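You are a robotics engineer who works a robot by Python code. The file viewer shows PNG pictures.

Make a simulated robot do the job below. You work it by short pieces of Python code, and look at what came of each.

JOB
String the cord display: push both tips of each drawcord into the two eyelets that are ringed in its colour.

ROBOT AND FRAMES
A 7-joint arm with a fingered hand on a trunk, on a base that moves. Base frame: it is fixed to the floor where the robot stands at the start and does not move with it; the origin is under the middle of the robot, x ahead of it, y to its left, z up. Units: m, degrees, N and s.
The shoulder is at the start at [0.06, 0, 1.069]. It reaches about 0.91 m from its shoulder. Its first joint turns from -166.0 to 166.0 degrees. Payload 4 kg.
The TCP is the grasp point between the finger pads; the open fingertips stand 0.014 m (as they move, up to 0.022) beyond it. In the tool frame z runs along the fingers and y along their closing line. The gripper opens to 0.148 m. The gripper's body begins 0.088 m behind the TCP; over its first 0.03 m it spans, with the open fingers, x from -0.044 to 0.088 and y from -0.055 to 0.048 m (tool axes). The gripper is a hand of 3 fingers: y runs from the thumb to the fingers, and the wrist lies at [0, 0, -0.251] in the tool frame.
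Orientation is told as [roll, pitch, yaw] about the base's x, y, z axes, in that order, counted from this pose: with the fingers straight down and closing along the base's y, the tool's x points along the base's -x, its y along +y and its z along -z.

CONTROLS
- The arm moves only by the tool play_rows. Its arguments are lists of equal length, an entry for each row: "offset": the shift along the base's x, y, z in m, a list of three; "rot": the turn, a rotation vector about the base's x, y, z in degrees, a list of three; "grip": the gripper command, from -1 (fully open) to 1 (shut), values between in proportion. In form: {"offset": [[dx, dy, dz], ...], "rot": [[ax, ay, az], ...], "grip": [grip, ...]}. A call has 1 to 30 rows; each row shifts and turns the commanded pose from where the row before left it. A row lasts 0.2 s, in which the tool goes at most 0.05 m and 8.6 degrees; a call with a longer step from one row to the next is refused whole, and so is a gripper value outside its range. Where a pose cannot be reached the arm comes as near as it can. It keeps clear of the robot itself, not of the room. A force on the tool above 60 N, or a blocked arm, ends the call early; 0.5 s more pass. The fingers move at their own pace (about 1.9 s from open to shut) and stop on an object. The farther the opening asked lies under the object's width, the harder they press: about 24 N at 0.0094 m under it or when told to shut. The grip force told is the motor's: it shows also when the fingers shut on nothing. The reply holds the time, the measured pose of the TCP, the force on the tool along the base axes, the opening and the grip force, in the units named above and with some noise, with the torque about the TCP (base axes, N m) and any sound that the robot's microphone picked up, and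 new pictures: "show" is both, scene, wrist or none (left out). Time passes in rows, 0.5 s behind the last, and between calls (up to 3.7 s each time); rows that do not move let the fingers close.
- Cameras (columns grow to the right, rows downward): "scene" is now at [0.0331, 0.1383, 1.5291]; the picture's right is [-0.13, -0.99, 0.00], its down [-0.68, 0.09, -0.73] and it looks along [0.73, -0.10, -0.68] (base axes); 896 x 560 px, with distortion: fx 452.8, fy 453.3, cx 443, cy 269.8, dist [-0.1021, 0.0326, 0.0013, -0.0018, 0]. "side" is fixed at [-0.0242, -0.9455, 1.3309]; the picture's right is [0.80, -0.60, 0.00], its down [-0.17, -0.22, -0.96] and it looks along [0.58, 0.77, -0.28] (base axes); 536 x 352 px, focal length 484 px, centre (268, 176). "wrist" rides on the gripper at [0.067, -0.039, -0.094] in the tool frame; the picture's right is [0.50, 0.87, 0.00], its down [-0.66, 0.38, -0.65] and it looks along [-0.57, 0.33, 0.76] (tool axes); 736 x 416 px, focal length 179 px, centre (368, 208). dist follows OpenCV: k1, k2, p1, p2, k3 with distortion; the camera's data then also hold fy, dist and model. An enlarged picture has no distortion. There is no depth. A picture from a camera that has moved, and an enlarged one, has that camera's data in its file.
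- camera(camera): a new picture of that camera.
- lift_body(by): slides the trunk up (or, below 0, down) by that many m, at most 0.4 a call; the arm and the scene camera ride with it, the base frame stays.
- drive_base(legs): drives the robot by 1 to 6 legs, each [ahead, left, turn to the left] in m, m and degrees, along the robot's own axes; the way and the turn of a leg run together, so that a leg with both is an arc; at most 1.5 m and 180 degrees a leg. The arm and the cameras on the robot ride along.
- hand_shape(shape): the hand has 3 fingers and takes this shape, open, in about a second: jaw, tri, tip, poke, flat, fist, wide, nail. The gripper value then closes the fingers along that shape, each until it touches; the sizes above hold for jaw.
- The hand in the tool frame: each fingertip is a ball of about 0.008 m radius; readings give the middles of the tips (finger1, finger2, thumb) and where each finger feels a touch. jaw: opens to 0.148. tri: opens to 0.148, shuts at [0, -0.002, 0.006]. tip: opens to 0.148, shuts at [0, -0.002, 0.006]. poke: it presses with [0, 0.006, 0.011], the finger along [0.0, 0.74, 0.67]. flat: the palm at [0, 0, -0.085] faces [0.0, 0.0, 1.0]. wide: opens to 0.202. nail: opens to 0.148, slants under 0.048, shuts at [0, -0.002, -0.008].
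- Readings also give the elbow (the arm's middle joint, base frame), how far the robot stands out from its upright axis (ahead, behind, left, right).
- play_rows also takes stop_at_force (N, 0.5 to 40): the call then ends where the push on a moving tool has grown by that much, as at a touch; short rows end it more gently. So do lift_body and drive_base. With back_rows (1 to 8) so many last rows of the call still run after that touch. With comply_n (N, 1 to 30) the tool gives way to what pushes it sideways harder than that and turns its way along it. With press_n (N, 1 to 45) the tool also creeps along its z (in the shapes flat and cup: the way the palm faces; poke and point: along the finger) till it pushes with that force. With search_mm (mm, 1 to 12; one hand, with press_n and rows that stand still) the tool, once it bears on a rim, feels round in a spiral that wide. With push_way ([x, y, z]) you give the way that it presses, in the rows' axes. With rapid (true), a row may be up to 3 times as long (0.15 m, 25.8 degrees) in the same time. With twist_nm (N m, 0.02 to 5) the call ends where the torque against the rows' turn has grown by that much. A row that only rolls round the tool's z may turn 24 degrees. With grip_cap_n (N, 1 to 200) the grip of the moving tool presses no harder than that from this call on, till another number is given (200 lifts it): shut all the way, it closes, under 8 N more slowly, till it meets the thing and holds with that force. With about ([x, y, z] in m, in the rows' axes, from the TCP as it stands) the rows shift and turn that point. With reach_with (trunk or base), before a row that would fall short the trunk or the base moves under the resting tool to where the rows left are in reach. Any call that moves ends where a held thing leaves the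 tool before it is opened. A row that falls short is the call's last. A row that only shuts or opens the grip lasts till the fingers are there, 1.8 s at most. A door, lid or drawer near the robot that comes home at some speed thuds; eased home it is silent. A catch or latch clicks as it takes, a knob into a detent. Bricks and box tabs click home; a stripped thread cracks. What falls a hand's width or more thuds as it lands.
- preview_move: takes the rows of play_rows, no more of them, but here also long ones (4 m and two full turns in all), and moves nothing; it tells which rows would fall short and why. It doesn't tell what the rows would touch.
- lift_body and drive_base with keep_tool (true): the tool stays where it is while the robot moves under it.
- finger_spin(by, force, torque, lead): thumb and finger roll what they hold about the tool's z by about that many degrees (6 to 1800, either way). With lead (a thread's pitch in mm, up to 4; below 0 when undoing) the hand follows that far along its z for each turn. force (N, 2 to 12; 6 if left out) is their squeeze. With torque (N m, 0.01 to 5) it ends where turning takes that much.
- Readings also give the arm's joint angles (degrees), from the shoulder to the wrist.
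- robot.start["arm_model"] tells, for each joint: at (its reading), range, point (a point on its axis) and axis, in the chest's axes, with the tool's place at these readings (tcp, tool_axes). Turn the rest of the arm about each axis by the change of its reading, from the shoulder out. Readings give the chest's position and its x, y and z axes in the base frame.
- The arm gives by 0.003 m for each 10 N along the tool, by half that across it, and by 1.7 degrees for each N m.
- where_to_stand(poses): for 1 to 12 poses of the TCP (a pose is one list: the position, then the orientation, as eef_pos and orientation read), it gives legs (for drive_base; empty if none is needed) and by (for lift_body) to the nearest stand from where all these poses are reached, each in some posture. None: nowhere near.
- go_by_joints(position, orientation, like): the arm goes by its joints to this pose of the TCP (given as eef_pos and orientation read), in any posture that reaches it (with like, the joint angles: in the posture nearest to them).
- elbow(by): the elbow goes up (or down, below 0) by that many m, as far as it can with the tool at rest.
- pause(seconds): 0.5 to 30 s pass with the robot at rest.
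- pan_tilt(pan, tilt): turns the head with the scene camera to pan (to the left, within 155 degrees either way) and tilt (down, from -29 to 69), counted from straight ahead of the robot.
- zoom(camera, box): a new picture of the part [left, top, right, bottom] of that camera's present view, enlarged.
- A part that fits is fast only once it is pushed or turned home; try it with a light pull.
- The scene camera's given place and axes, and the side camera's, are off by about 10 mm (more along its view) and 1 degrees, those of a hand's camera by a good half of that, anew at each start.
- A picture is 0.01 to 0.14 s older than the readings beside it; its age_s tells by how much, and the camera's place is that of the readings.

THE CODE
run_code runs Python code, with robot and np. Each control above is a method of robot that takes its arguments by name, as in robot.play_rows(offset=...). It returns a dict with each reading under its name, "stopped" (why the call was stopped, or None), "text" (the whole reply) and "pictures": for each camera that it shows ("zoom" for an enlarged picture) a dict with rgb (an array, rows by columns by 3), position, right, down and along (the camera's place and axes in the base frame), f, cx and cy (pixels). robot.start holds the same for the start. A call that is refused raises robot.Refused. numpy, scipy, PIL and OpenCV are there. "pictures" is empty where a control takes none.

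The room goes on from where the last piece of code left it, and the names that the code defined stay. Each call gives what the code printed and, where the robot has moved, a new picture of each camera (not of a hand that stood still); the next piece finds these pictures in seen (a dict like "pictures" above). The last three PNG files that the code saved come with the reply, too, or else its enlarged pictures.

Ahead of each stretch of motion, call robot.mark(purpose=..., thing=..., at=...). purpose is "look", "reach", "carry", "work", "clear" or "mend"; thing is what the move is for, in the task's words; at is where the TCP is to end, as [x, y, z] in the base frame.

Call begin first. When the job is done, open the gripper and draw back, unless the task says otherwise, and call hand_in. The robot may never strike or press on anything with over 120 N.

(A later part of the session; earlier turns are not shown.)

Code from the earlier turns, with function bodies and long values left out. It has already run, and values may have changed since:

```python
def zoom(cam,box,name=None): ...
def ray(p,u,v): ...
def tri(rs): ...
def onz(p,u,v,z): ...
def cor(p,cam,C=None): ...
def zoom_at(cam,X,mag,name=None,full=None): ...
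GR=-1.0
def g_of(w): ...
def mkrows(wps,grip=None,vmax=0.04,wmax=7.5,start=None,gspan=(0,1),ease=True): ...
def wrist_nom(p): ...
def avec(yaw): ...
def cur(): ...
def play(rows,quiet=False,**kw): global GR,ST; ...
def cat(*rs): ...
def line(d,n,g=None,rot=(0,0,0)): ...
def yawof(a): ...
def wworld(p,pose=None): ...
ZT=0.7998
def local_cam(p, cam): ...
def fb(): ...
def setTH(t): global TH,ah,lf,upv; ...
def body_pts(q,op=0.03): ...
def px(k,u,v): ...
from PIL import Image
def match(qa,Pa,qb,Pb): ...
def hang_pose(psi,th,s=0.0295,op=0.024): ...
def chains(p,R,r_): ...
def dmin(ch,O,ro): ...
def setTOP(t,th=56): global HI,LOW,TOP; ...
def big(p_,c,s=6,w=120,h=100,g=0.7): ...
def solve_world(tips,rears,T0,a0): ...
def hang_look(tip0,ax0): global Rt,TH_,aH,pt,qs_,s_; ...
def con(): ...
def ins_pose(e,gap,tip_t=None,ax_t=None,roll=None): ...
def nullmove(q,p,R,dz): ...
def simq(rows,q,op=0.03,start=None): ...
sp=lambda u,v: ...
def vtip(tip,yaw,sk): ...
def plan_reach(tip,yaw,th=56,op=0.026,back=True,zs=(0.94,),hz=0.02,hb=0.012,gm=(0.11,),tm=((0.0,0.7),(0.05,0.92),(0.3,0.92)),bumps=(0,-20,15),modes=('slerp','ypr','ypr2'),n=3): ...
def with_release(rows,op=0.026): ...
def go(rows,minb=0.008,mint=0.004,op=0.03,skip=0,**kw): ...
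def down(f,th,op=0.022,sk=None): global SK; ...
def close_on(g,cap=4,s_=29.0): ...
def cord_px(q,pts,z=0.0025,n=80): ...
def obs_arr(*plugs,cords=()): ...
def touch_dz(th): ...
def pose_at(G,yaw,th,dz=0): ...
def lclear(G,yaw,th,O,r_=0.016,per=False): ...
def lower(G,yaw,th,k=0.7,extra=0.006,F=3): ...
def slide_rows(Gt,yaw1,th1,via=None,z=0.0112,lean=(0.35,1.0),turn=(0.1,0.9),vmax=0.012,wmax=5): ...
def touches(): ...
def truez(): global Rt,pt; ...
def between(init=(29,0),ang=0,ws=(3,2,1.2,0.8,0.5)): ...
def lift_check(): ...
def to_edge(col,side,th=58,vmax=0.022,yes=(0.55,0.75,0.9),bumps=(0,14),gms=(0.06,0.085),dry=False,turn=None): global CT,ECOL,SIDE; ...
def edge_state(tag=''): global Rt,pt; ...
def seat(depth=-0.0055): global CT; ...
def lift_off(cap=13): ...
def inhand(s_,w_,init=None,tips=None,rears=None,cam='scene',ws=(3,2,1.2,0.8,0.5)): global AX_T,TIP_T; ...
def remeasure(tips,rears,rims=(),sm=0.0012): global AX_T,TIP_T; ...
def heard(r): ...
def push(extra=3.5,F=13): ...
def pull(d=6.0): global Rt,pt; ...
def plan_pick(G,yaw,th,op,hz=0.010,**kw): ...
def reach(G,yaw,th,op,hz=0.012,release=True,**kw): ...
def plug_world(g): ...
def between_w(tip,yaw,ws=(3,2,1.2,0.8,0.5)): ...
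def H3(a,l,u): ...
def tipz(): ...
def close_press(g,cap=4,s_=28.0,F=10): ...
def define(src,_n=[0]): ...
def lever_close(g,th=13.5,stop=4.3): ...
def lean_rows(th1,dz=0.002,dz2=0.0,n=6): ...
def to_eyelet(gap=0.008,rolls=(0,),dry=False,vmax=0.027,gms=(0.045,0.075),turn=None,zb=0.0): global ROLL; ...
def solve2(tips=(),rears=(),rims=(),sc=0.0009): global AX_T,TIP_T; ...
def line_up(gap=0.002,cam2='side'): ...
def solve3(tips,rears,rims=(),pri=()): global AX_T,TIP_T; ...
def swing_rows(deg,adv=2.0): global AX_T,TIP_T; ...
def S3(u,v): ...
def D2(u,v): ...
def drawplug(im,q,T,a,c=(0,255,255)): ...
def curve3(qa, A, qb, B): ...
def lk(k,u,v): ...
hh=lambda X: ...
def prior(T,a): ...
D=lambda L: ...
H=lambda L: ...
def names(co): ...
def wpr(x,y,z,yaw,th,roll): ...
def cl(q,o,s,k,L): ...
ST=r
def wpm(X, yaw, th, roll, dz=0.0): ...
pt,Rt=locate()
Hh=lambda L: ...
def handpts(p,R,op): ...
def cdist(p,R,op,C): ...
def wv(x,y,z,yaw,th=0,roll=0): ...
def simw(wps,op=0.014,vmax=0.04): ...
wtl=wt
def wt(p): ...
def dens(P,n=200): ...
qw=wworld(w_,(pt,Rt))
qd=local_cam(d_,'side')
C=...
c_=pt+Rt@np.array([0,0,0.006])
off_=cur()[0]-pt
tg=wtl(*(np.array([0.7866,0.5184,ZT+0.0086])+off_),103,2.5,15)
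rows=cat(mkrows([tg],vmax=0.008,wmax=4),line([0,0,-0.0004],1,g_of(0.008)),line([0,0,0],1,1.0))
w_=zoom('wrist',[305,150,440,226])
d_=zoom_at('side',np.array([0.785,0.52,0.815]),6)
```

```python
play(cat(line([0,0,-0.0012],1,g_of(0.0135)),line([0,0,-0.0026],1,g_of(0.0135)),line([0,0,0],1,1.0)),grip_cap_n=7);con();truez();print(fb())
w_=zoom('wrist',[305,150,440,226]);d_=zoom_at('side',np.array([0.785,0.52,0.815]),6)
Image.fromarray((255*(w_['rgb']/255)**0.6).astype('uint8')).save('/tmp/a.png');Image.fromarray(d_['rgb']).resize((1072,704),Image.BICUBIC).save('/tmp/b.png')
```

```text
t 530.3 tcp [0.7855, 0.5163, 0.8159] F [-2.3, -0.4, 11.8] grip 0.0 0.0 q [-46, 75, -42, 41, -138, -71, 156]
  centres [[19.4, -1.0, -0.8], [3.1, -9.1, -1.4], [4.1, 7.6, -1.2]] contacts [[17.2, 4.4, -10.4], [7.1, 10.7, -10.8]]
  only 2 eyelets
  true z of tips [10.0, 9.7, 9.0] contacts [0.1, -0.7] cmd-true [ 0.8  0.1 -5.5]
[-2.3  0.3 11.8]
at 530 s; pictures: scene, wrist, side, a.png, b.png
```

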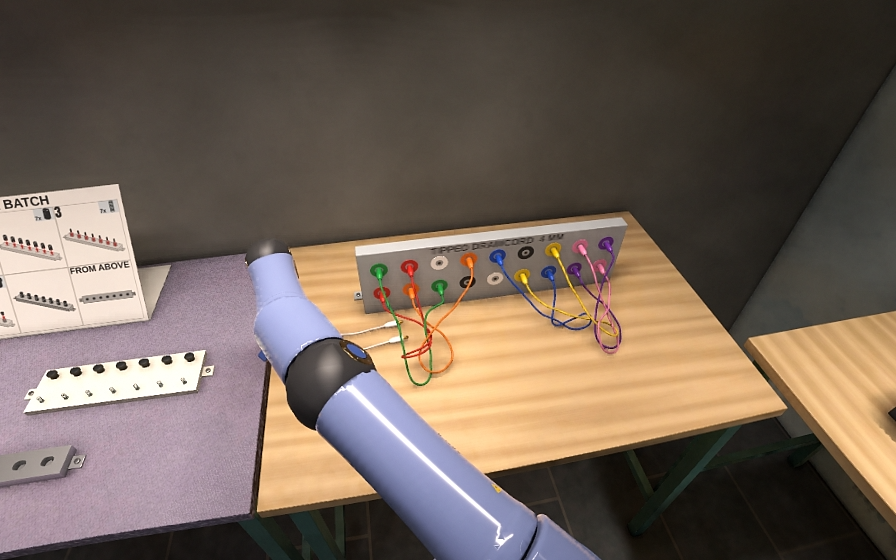

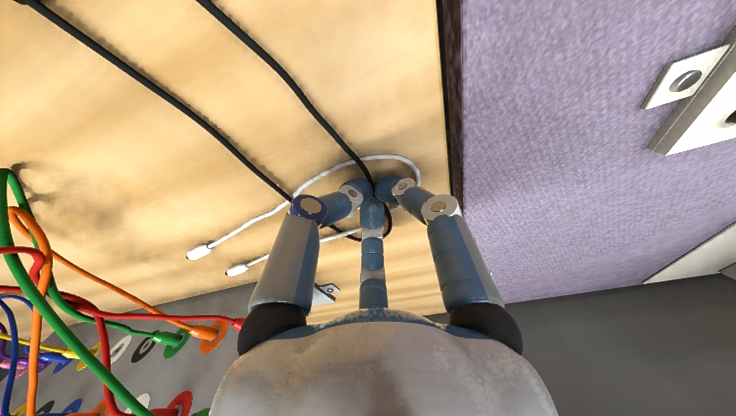

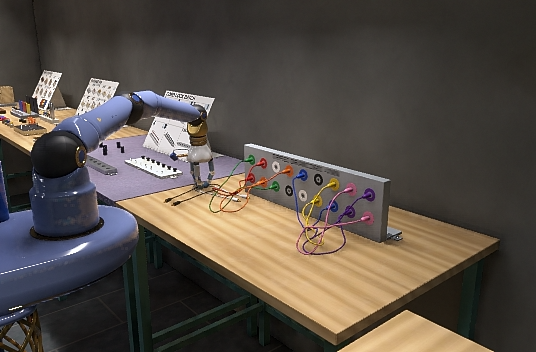

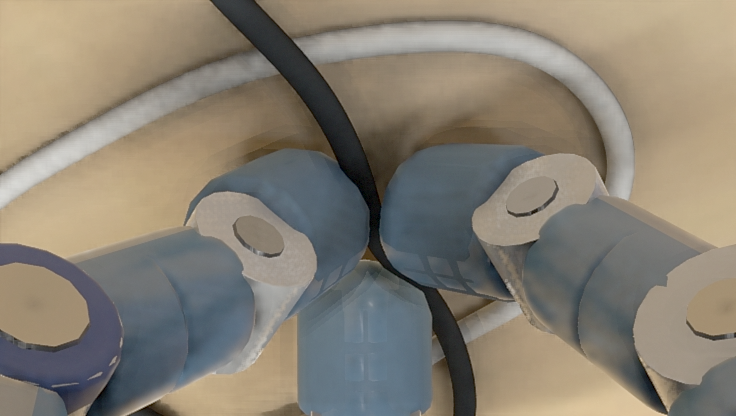

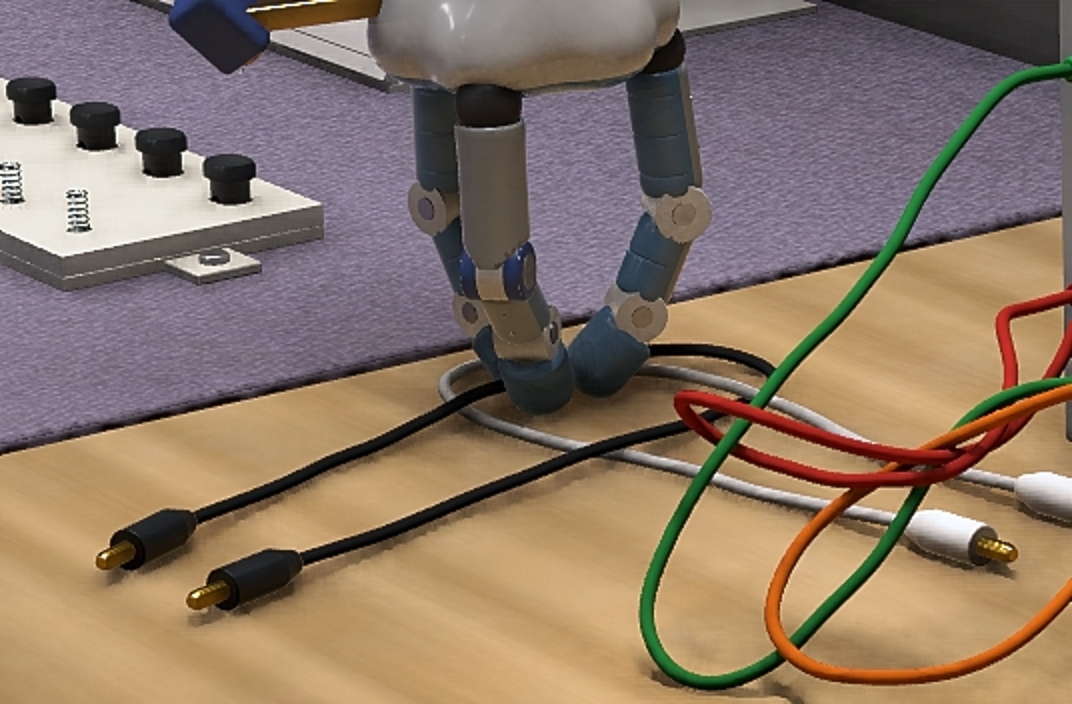

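```python
robot.mark(purpose='carry',thing='black drawcord, off the white one',at=[0.79,0.515,0.835])
play(cat(line([0,0,0.003],1),line([0,0,0.002],1),line([0,0,0.003],1),line([0.001,-0.001,0.012],2)),grip_cap_n=7);con();truez();print(fb())
w_=zoom('wrist',[305,150,440,226]);d_=zoom_at('side',np.array([0.785,0.52,0.815]),6)
Image.fromarray((255*(w_['rgb']/255)**0.6).astype('uint8')).save('/tmp/a.png');Image.fromarray(d_['rgb']).resize((1072,704),Image.BICUBIC).save('/tmp/b.png')
```

```text
t 531.6 tcp [0.7867, 0.5163, 0.8314] F [-0.3, 0.0, 0.0] grip 0.0 6.7 q [-46, 74, -43, 41, -138, -72, 156]
  centres [[18.2, -0.4, -1.7], [4.3, -6.6, -1.3], [4.4, 7.4, -0.6]] contacts []
  only 1 eyelets
  true z of tips [24.1, 24.8, 24.7] contacts [] cmd-true [-0.7 -0.  -0.5]
[-0.3 -0.   0. ]
at 532 s; pictures: scene, wrist, side, a.png, b.png
```

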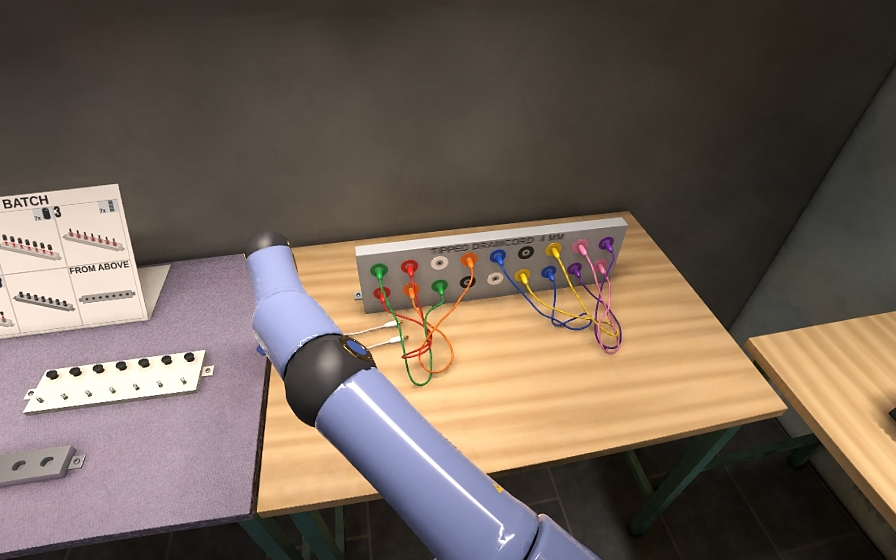

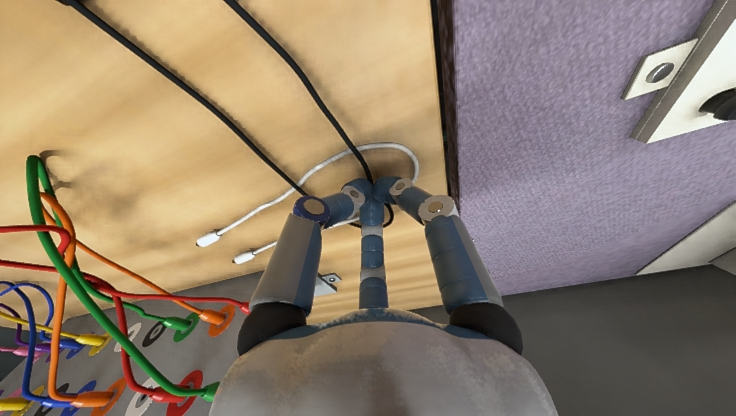

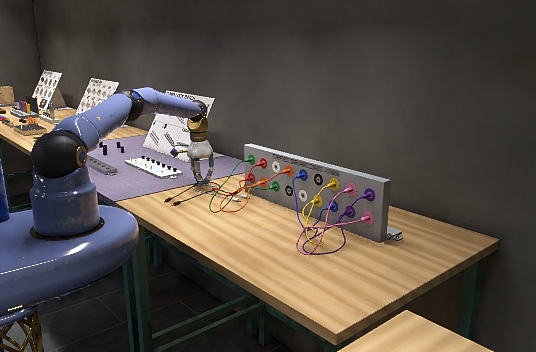

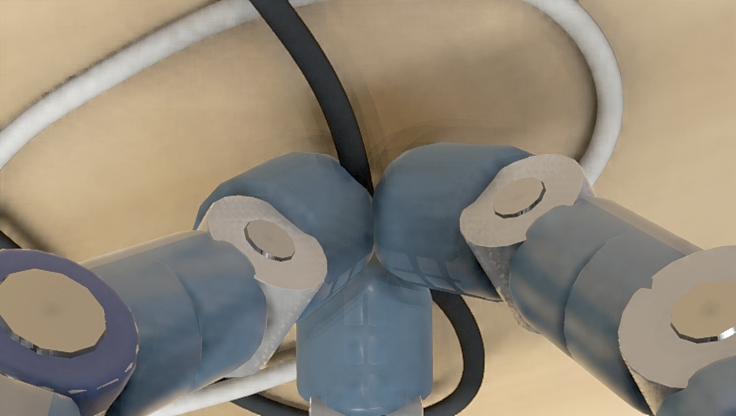

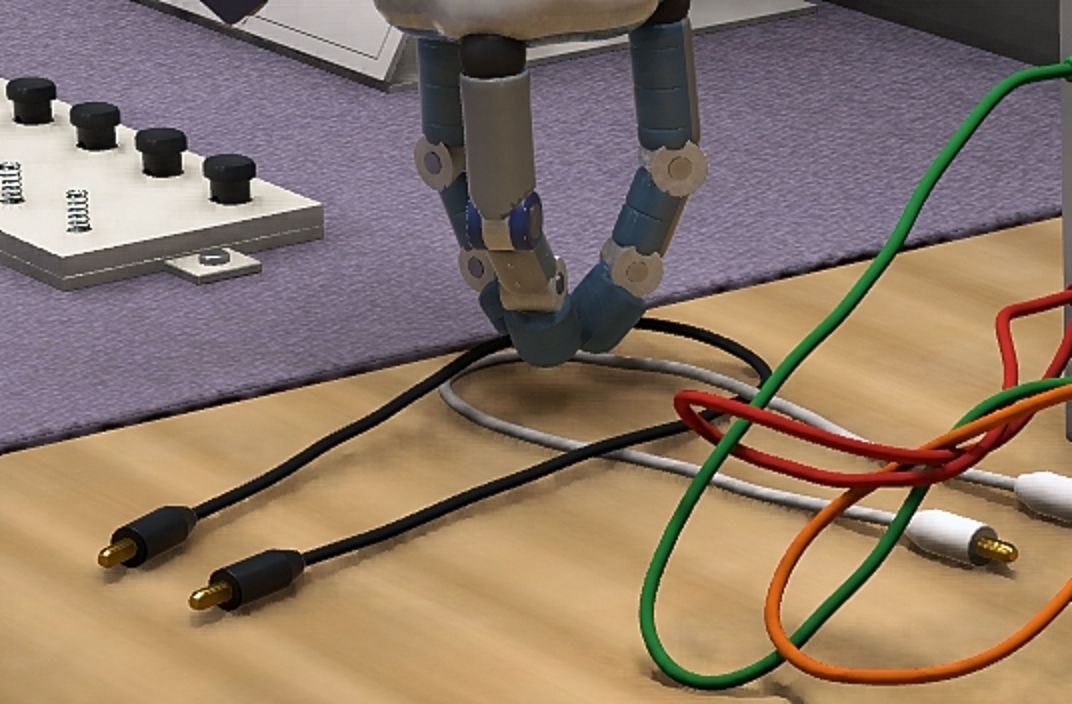

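```python
W=[wtl(0.806,0.50,0.93,103,24,70),wtl(0.818,0.482,1.10,103,45,75)]
Q=simw(W,0.004,0.03);print(Q.round().astype(int))
robot.mark(purpose='carry',thing='black drawcord, off the white one',at=W[-1][0].tolist())
go(mkrows(W,vmax=0.03,wmax=7),minb=0.01,mint=0.004,op=0.004);con()
d_=zoom_at('side',np.array([0.785,0.47,0.93]),2.5);Image.fromarray(d_['rgb']).resize((1072,704),Image.BICUBIC).save('/tmp/b.png')
w_=zoom('wrist',[305,150,440,226]);Image.fromarray((255*(w_['rgb']/255)**0.6).astype('uint8')).save('/tmp/a.png')
```

```text
rows 11 board 0.079 table 0.029 ik True q6 61 margin 16 step 8
[[ -46   74  -43   41 -138  -72  156]
 [ -46   71  -42   45 -136  -70  153]
 [ -45   65  -40   53 -134  -66  147]
 [ -44   60  -38   59 -130  -63  142]
 [ -42   55  -36   64 -127  -61  136]
 [ -41   51  -35   66 -125  -61  133]
 [ -39   49  -34   67 -123  -62  132]
 [ -37   46  -33   67 -121  -63  130]
 [ -35   44  -32   67 -120  -65  129]
 [ -34   42  -31   67 -118  -66  128]
 [ -32   41  -30   66 -116  -68  128]
 [ -31   40  -30   66 -115  -69  128]]
  rows 11 clear board 0.079 table 0.029 ik True min|q6| 61 end [-31, 40, -30, 66, -115, -69, 128]
t 534.8 tcp [0.8168, 0.4779, 1.1083] F [0.3, 0.1, -0.9] grip 0.0 6.8 q [-32, 40, -32, 65, -114, -70, 128]
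  centres [[18.2, -0.4, -1.7], [4.3, -6.6, -1.3], [4.4, 7.4, -0.6]] contacts []
at 536 s; pictures: scene, wrist, side, b.png, a.png
```

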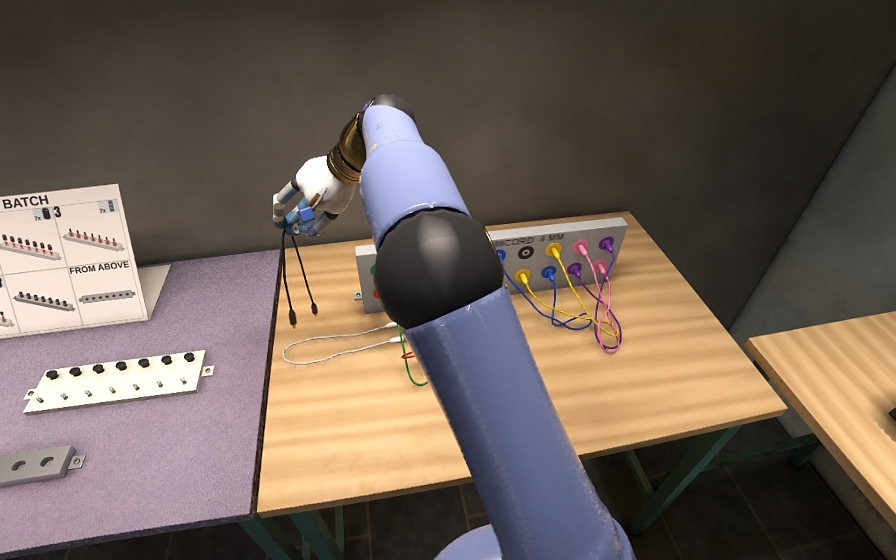

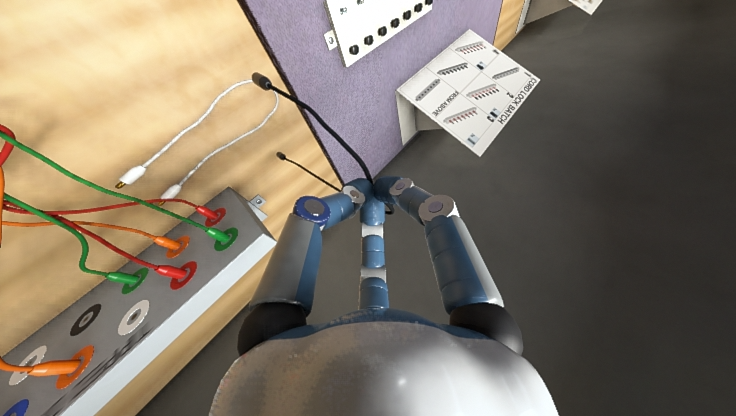

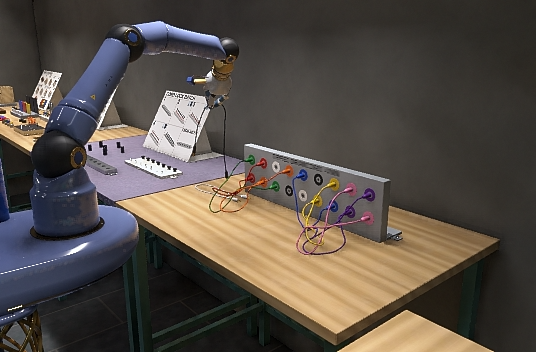

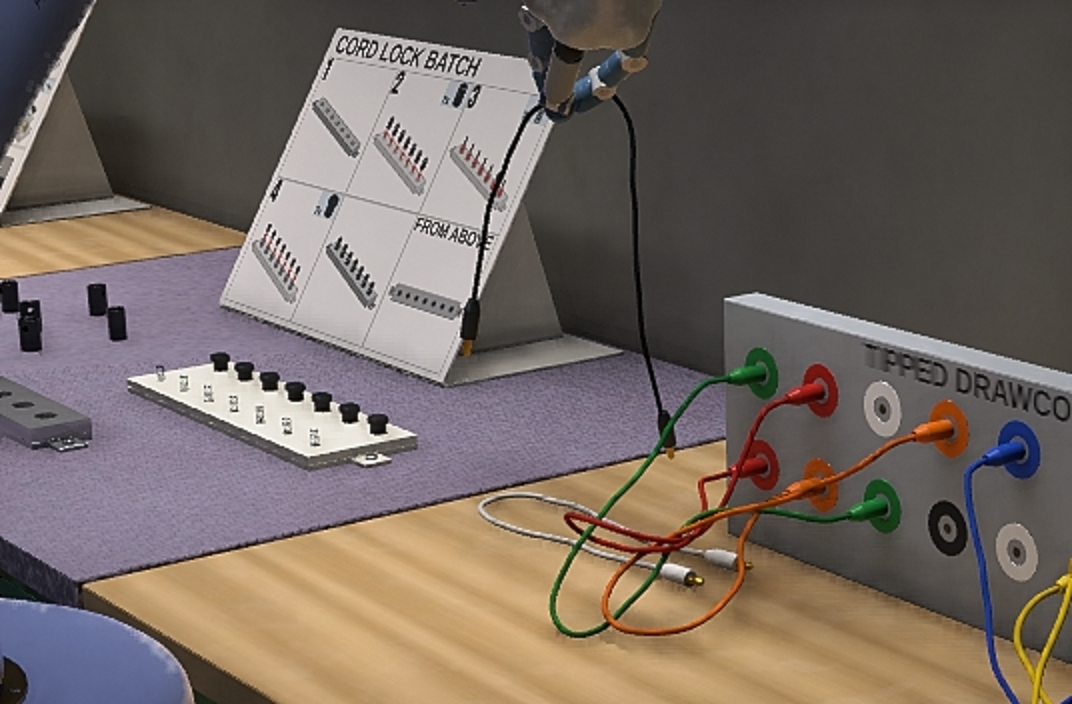

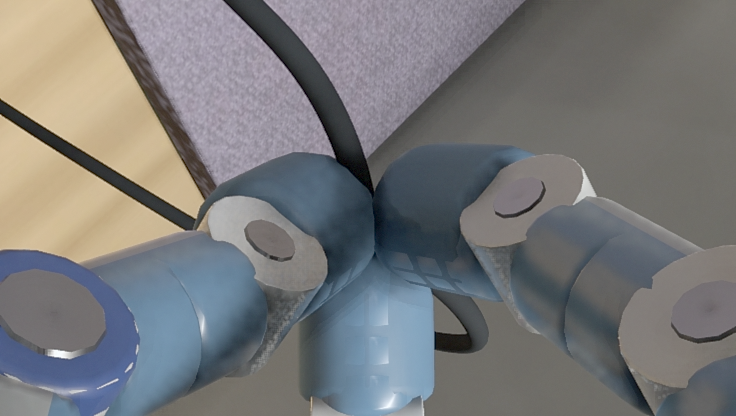

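```python
sc=cor(seen['scene'],'scene')
for nm,uv in(('green',(420,385)),('orange',(441,372)),('orange r',(453,358)),('blue',(556,325)),('pink',(610,352)),('pink l',(597,338))):print(nm,onz(sc,*uv,ZT+0.003).round(3))
qd=cor(d_,'side')
for a_,b_ in(((315,315),(671,457)),((294,326),(466,355))):print(tri([ray(sc,*a_),ray(qd,*H([b_])[0])]))
W=[wtl(0.72,0.42,1.16,100,45,80),wtl(0.645,0.26,1.16,95,42,85),wtl(0.63,0.125,1.08,90,36,88),wtl(0.62,0.01,0.98,88,28,88),wtl(0.615,-0.085,0.88,86,20,86),wtl(0.612,-0.125,0.815,86,15,86)]
Q=simw(W,0.004,0.035);print(Q[::2].round().astype(int))
```

```text
green [0.69  0.285 0.803]
orange [0.714 0.242 0.803]
orange r [0.745 0.215 0.803]
blue [ 0.803 -0.017  0.803]
pink [ 0.718 -0.106  0.803]
pink l [ 0.757 -0.093  0.803]
(array([0.8951, 0.493 , 0.8214]), [np.float64(0.013823798283570042), np.float64(0.01382379828357011)])
(array([0.7482, 0.5003, 0.9305]), [np.float64(0.0025965839888507773), np.float64(0.002596583988850825)])
rows 25 board 0.166 table 0.004 ik True q6 68 margin 23 step 5
[[ -32   40  -32   65 -114  -70  128]
 [ -35   32  -34   74 -117  -71  128]
 [ -37   22  -36   84 -121  -74  129]
 [ -36   14  -39   93 -126  -76  127]
 [ -32   10  -42   98 -130  -82  124]
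 [ -27   10  -46   98 -133  -89  120]
 [ -21   15  -49   99 -135  -91  113]
 [ -14   21  -50   99 -135  -92  104]
 [  -8   27  -51  100 -136  -90   96]
 [  -2   34  -51   99 -135  -86   89]
 [   4   40  -50   97 -133  -82   84]
 [   9   48  -49   95 -131  -76   80]
 [  13   55  -47   92 -128  -70   76]]
at 536 s; pictures: none, as the robot has not moved
```

```python
W=[wtl(0.73,0.42,1.16,100,45,80),wtl(0.655,0.26,1.16,95,42,85),wtl(0.643,0.125,1.085,90,36,88),wtl(0.635,0.0,0.99,88,28,88),wtl(0.628,-0.095,0.89,86,20,86),wtl(0.625,-0.135,0.818,86,15,86)]
robot.mark(purpose='carry',thing='black drawcord, to the free front of the table',at=W[-1][0].tolist())
go(mkrows(W,vmax=0.035,wmax=7),minb=0.01,mint=0.004,op=0.004);con()
zs=zoom_at('scene',np.array([0.64,0.02,0.805]),2.5,'/tmp/a.png')
d_=zoom_at('side',np.array([0.64,0.02,0.82]),2.5);Image.fromarray(d_['rgb']).resize((1072,704),Image.BICUBIC).save('/tmp/b.png')
```

```text
rows 25 clear board 0.166 table 0.007 ik True min|q6| 70 end [15, 58, -46, 87, -127, -70, 77]
t 541.9 tcp [0.625, -0.1354, 0.8244] F [-0.1, 0.8, -0.7] grip 0.0 6.5 q [15, 58, -45, 87, -128, -70, 77]
  centres [[18.2, -0.4, -1.7], [4.3, -6.6, -1.3], [4.4, 7.4, -0.6]] contacts []
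at 543 s; pictures: scene, wrist, side, a.png, b.png
```

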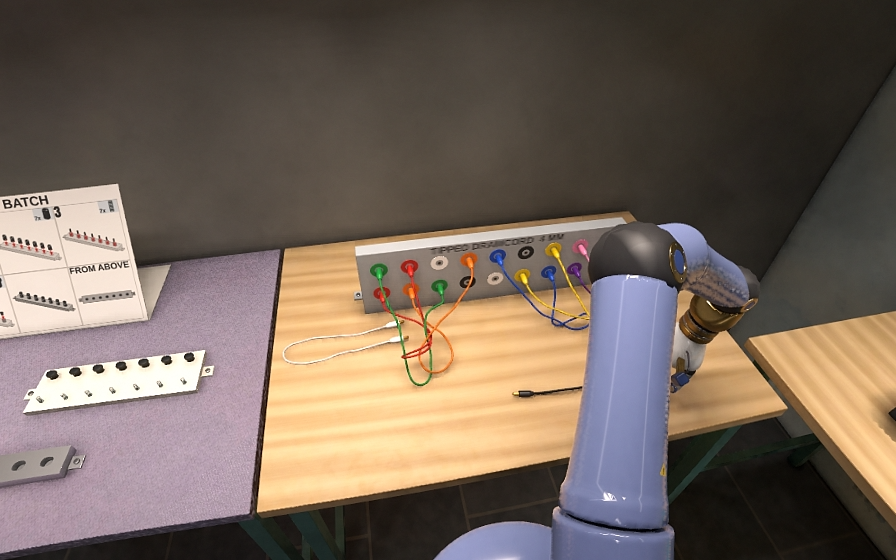

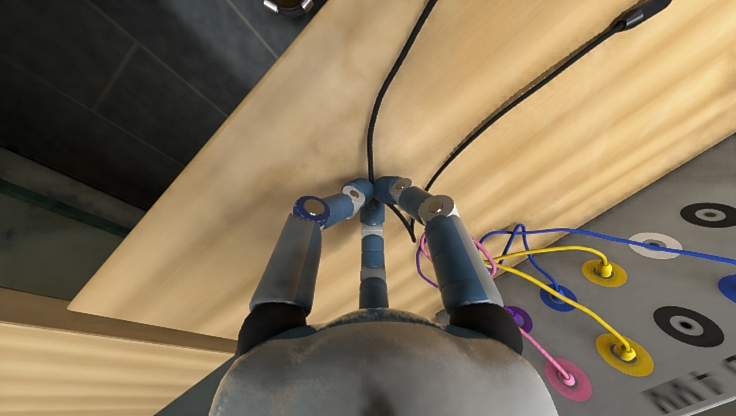

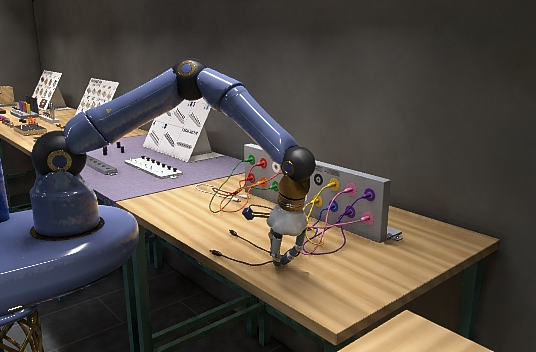

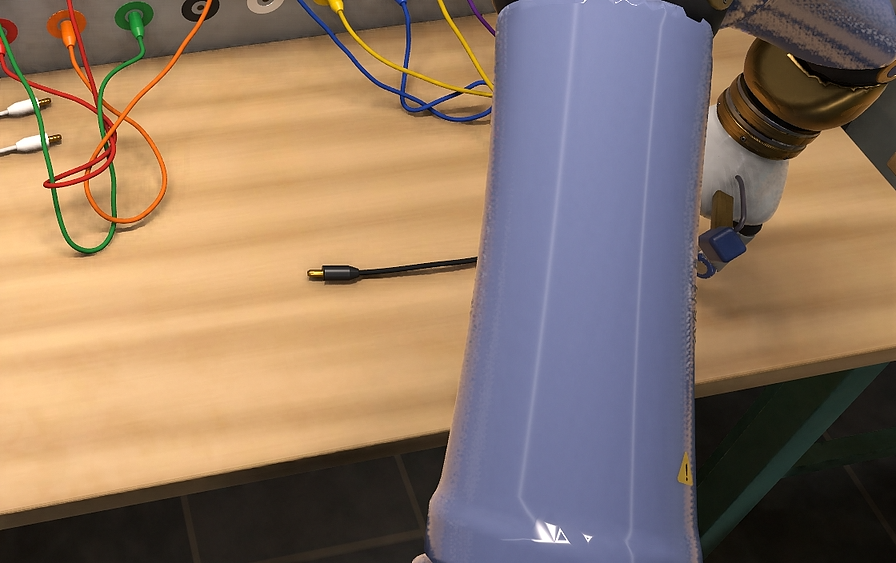

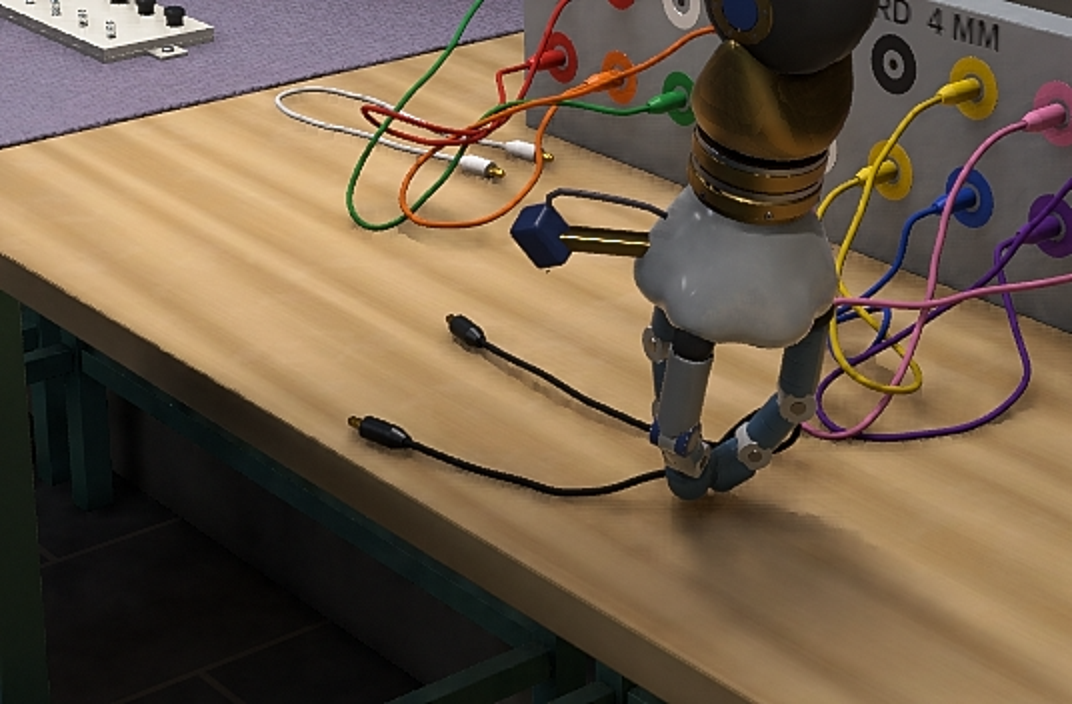

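```python
sc=cor(zs,'scene');qd=cor(d_,'side')
T1=onz(sc,307,274,ZT+0.0056);R1=onz(sc,359,273,ZT+0.0056);print(T1,R1,yawof(T1-R1),np.linalg.norm(T1-R1))
print([onz(qd,*H([uv])[0],ZT+0.0056).round(3) for uv in[(448,318),(485,343),(349,421),(412,444)]],[onz(qd,*H([uv])[0],ZT).round(3) for uv in[(340,447),(500,540)]])
yw=yawof(T1-R1);G_=T1-0.0305*avec(yw)
p,R=cur()
W=[(p+[0,0,-0.005],R),(p+[0,0.012,0.022],R),wp(0.635,-0.03,ZT+0.05,yw,13.5),wp(G_[0],G_[1]-0.012,ZT+0.034,yw,13.5),wp(G_[0],G_[1],ZT+0.021,yw,13.5)]
Q=simw(W,0.019);print(Q[::2].round().astype(int))
```

```text
[0.6471 0.1168 0.8054] [0.6431 0.0762 0.8054] 84.38845189058544 0.040811146234979376
[array([0.648, 0.118, 0.805]), array([0.644, 0.076, 0.805]), array([0.535, 0.035, 0.805]), array([ 0.546, -0.007,  0.805])] [array([0.522, 0.021, 0.8  ]), array([ 0.531, -0.108,  0.8  ])]
rows 8 board 0.180 table 0.011 ik True q6 53 margin 33 step 6
[[  15   58  -45   87 -128  -70   77]
 [   9   52  -47   94 -129  -69   80]
 [  -2   46  -48  104 -128  -63   85]
 [ -12   43  -47  110 -126  -58   91]
 [ -17   44  -45  114 -122  -53   93]]
at 543 s; pictures: none, as the robot has not moved
```

```python
robot.mark(purpose='clear',thing='black drawcord',at=(p+[0,0,-0.005]).tolist())
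rows=cat(line([0,0,-0.0055],1,GR),line([0,0,0],1,g_of(0.02)));play(rows,grip_cap_n=5)
W=[(p+[0,0.004,0.024],R),wp(0.635,-0.03,ZT+0.05,yw,13.5),wp(G_[0],G_[1]-0.012,ZT+0.034,yw,13.5),wp(G_[0],G_[1],ZT+0.021,yw,13.5)]
robot.mark(purpose='reach',thing='black drawcord tip',at=W[-1][0].tolist())
rows=mkrows(W,vmax=0.04,wmax=8);rows['grip']=[g_of(0.024)]*(len(rows['grip'])-3)+[g_of(0.019)]*3
go(rows,minb=0.01,mint=0.002,op=0.02);setTH(13.5);truez()
g=fit_below(T1,yw)
d_=zoom_at('side',np.array([0.62,0.0,0.82]),2.5);Image.fromarray(d_['rgb']).resize((1072,704),Image.BICUBIC).save('/tmp/b.png')
```

```text
t 543.8 tcp [0.6246, -0.1359, 0.8192] F [0.5, 0.3, 0.5] grip 0.0206 0.0 q [15, 58, -45, 87, -127, -69, 77]
  rows 8 clear board 0.180 table 0.011 ik True min|q6| 53 end [-17, 44, -45, 114, -122, -53, 93]
t 546.1 tcp [0.6454, 0.0946, 0.8292] F [-0.4, 0.1, -0.1] grip 0.0184 0.1 q [-18, 45, -45, 113, -122, -54, 93]
  true z of tips [27.3, 21.0, 20.0] contacts [] cmd-true [-1.9 -0.  -0.1]
tip [ 30.4  -0.5 -15.6] at 27 [  3.4   0.7 -15.6] yaw -2.7 pitch -0.0 6 5
at 546 s; pictures: scene, wrist, side, a.png, b.png
```

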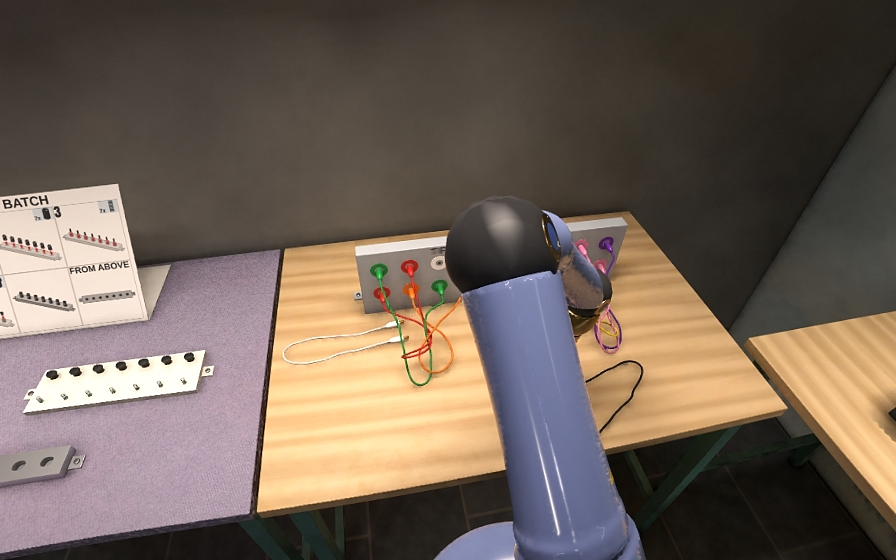

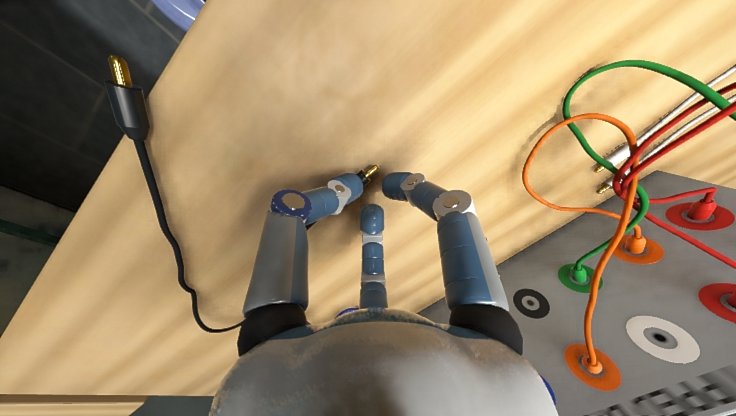

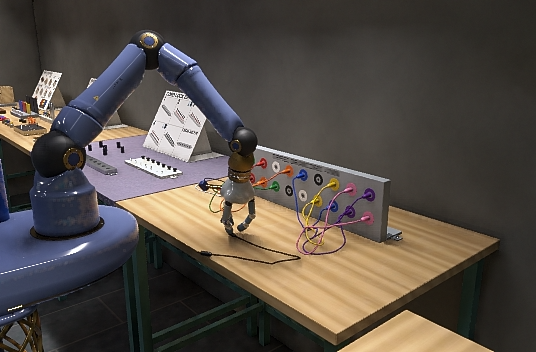

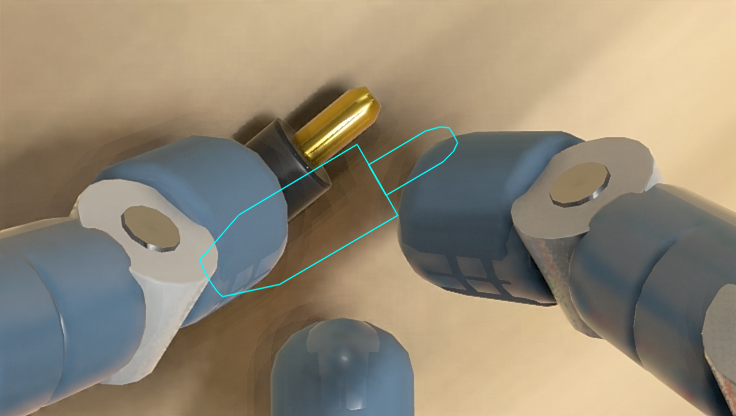

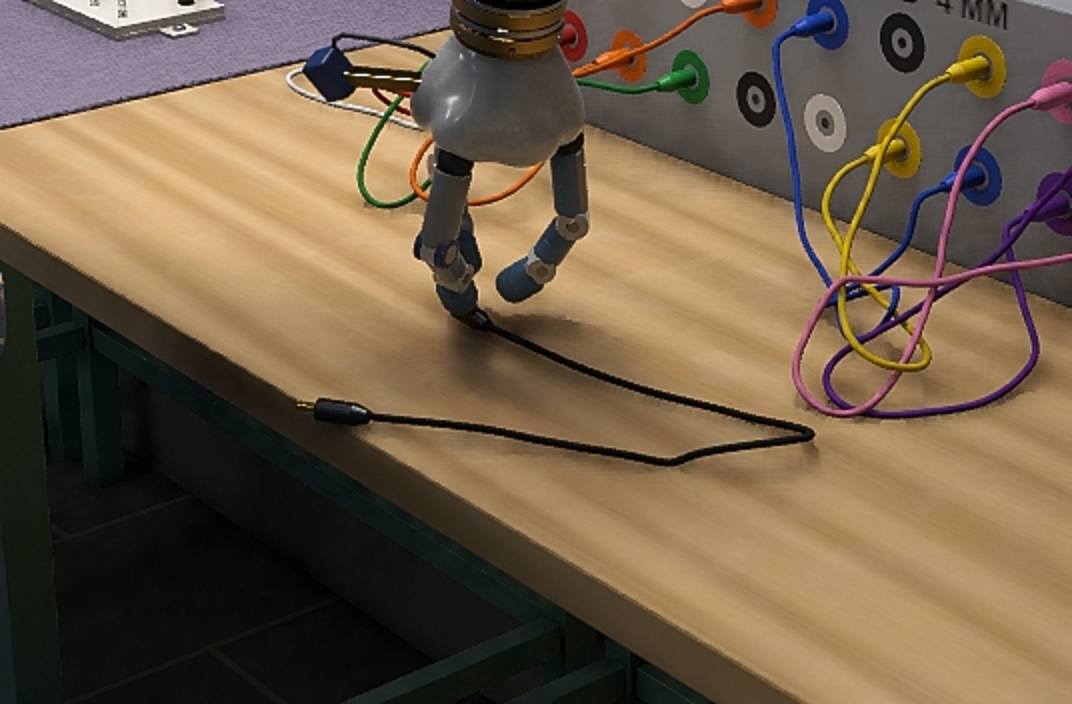

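```python
qw=wworld(w_,(pt,Rt));qd=cor(d_,'side')
T1=onz(qw,374,92,ZT+0.0056);R1=onz(qd,*H([(490,327)])[0],ZT+0.0056);print(T1,R1,yawof(T1-R1),np.linalg.norm(T1-R1))
print([onz(qd,*H([uv])[0],ZT+0.0056).round(3) for uv in[(297,405),(371,416)]],[onz(qd,*H([uv])[0],ZT+0.002).round(3) for uv in[(500,432),(672,462),(812,436),(700,402),(600,375)]])
g=fit_below(T1,yawof(T1-R1),gamma=0.6)
```

```text
[0.6367 0.1116 0.8054] [0.6374 0.0703 0.8054] 91.0079538006156 0.0413167445398013
[array([0.506, 0.047, 0.805]), array([0.529, 0.013, 0.805])] [array([ 0.574, -0.034,  0.802]), array([ 0.622, -0.112,  0.802]), array([ 0.694, -0.131,  0.802]), array([ 0.674, -0.067,  0.802]), array([ 0.653, -0.01 ,  0.802])]
tip [ 24.1  11.2 -15.6] at 27 [ -2.7   8.  -15.6] yaw 6.9 pitch -0.0 40 35
at 546 s; pictures: a.png
```

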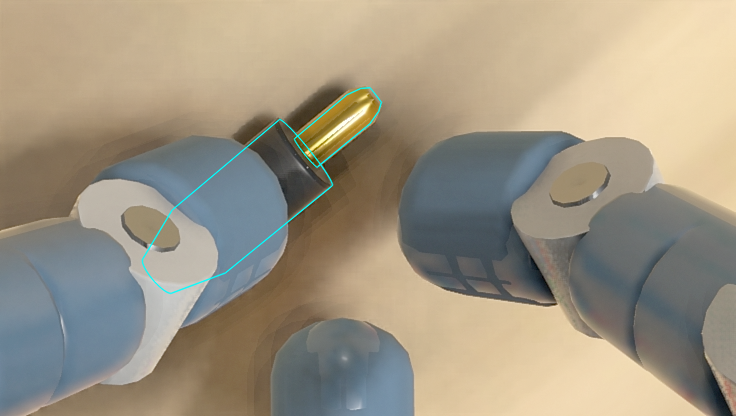

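```python
E=('U',5);lever_close(g);print(fb())
```

```text
shift [-8.2 -4.1 -5.3] turn 6.9 height 20.8
t 548.1 tcp [0.6364, 0.0883, 0.8169] F [0.0, 0.6, 6.6] grip 0.0181 4.1 q [-16, 46, -44, 113, -123, -53, 85]
  centres [[24.4, 0.1, 6.2], [1.4, -10.7, 1.4], [0.3, 14.0, 0.8]] contacts [[22.6, 2.6, -2.0], [-0.3, -4.6, 0.2], [-0.8, 10.0, -4.6]]
  true z of tips [15.7, 10.9, 10.4] contacts [7.6, 9.8, 4.9] cmd-true [-1.5  0.6 -2.6]
[-0.4 -0.8  5.9]
at 548 s; pictures: scene, wrist, side, a.png
```

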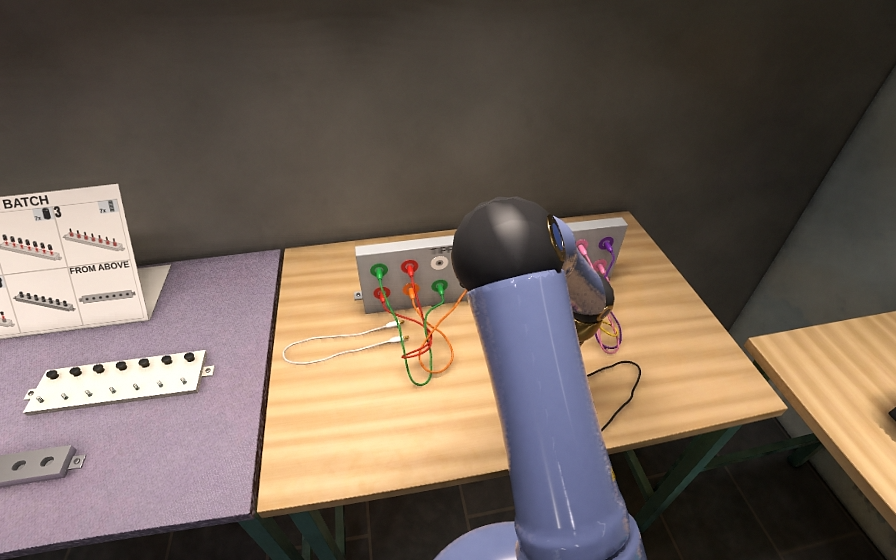

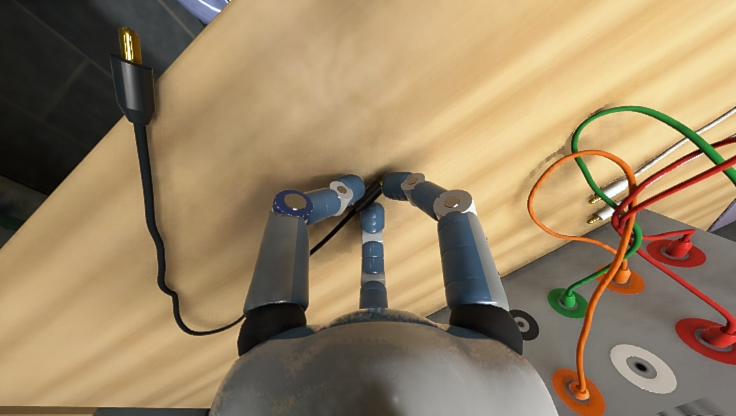

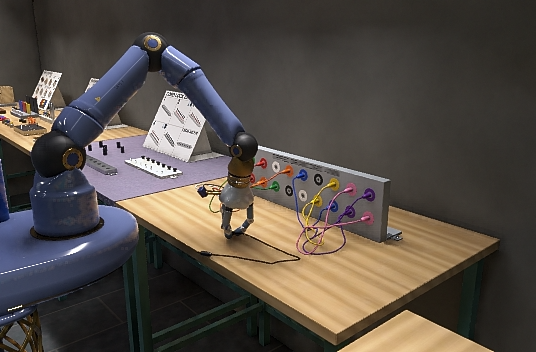

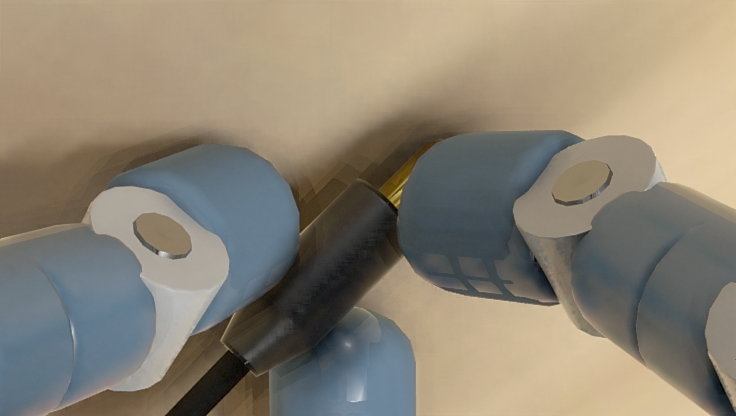

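```python
lean_go([0.03,-0.015],50,-8)
d_=zoom_at('side',np.array([0.62,0.0,0.82]),2.5);Image.fromarray(d_['rgb']).resize((1072,704),Image.BICUBIC).save('/tmp/b.png')
```

```text
rows 7 clear board 0.163 table 0.001 ik True min|q6| 54 end [14, 59, -30, 94, -114, -85, 79]
t 550.0 tcp [0.6682, 0.0677, 0.8236] F [-0.4, 0.1, -0.3] grip 0.0161 2.9 q [14, 59, -30, 94, -114, -86, 79]
  centres [[10.7, -0.6, 16.5], [-0.9, -10.4, 1.4], [0.2, 13.1, 1.4]] contacts [[0.1, -5.3, 1.2], [-0.2, 5.7, 1.8]]
  true z of tips [31.0, 15.9, 15.9] contacts [15.7, 16.3] cmd-true [-1.6  1.2 -2. ]
at 550 s; pictures: scene, wrist, side, a.png, b.png
```

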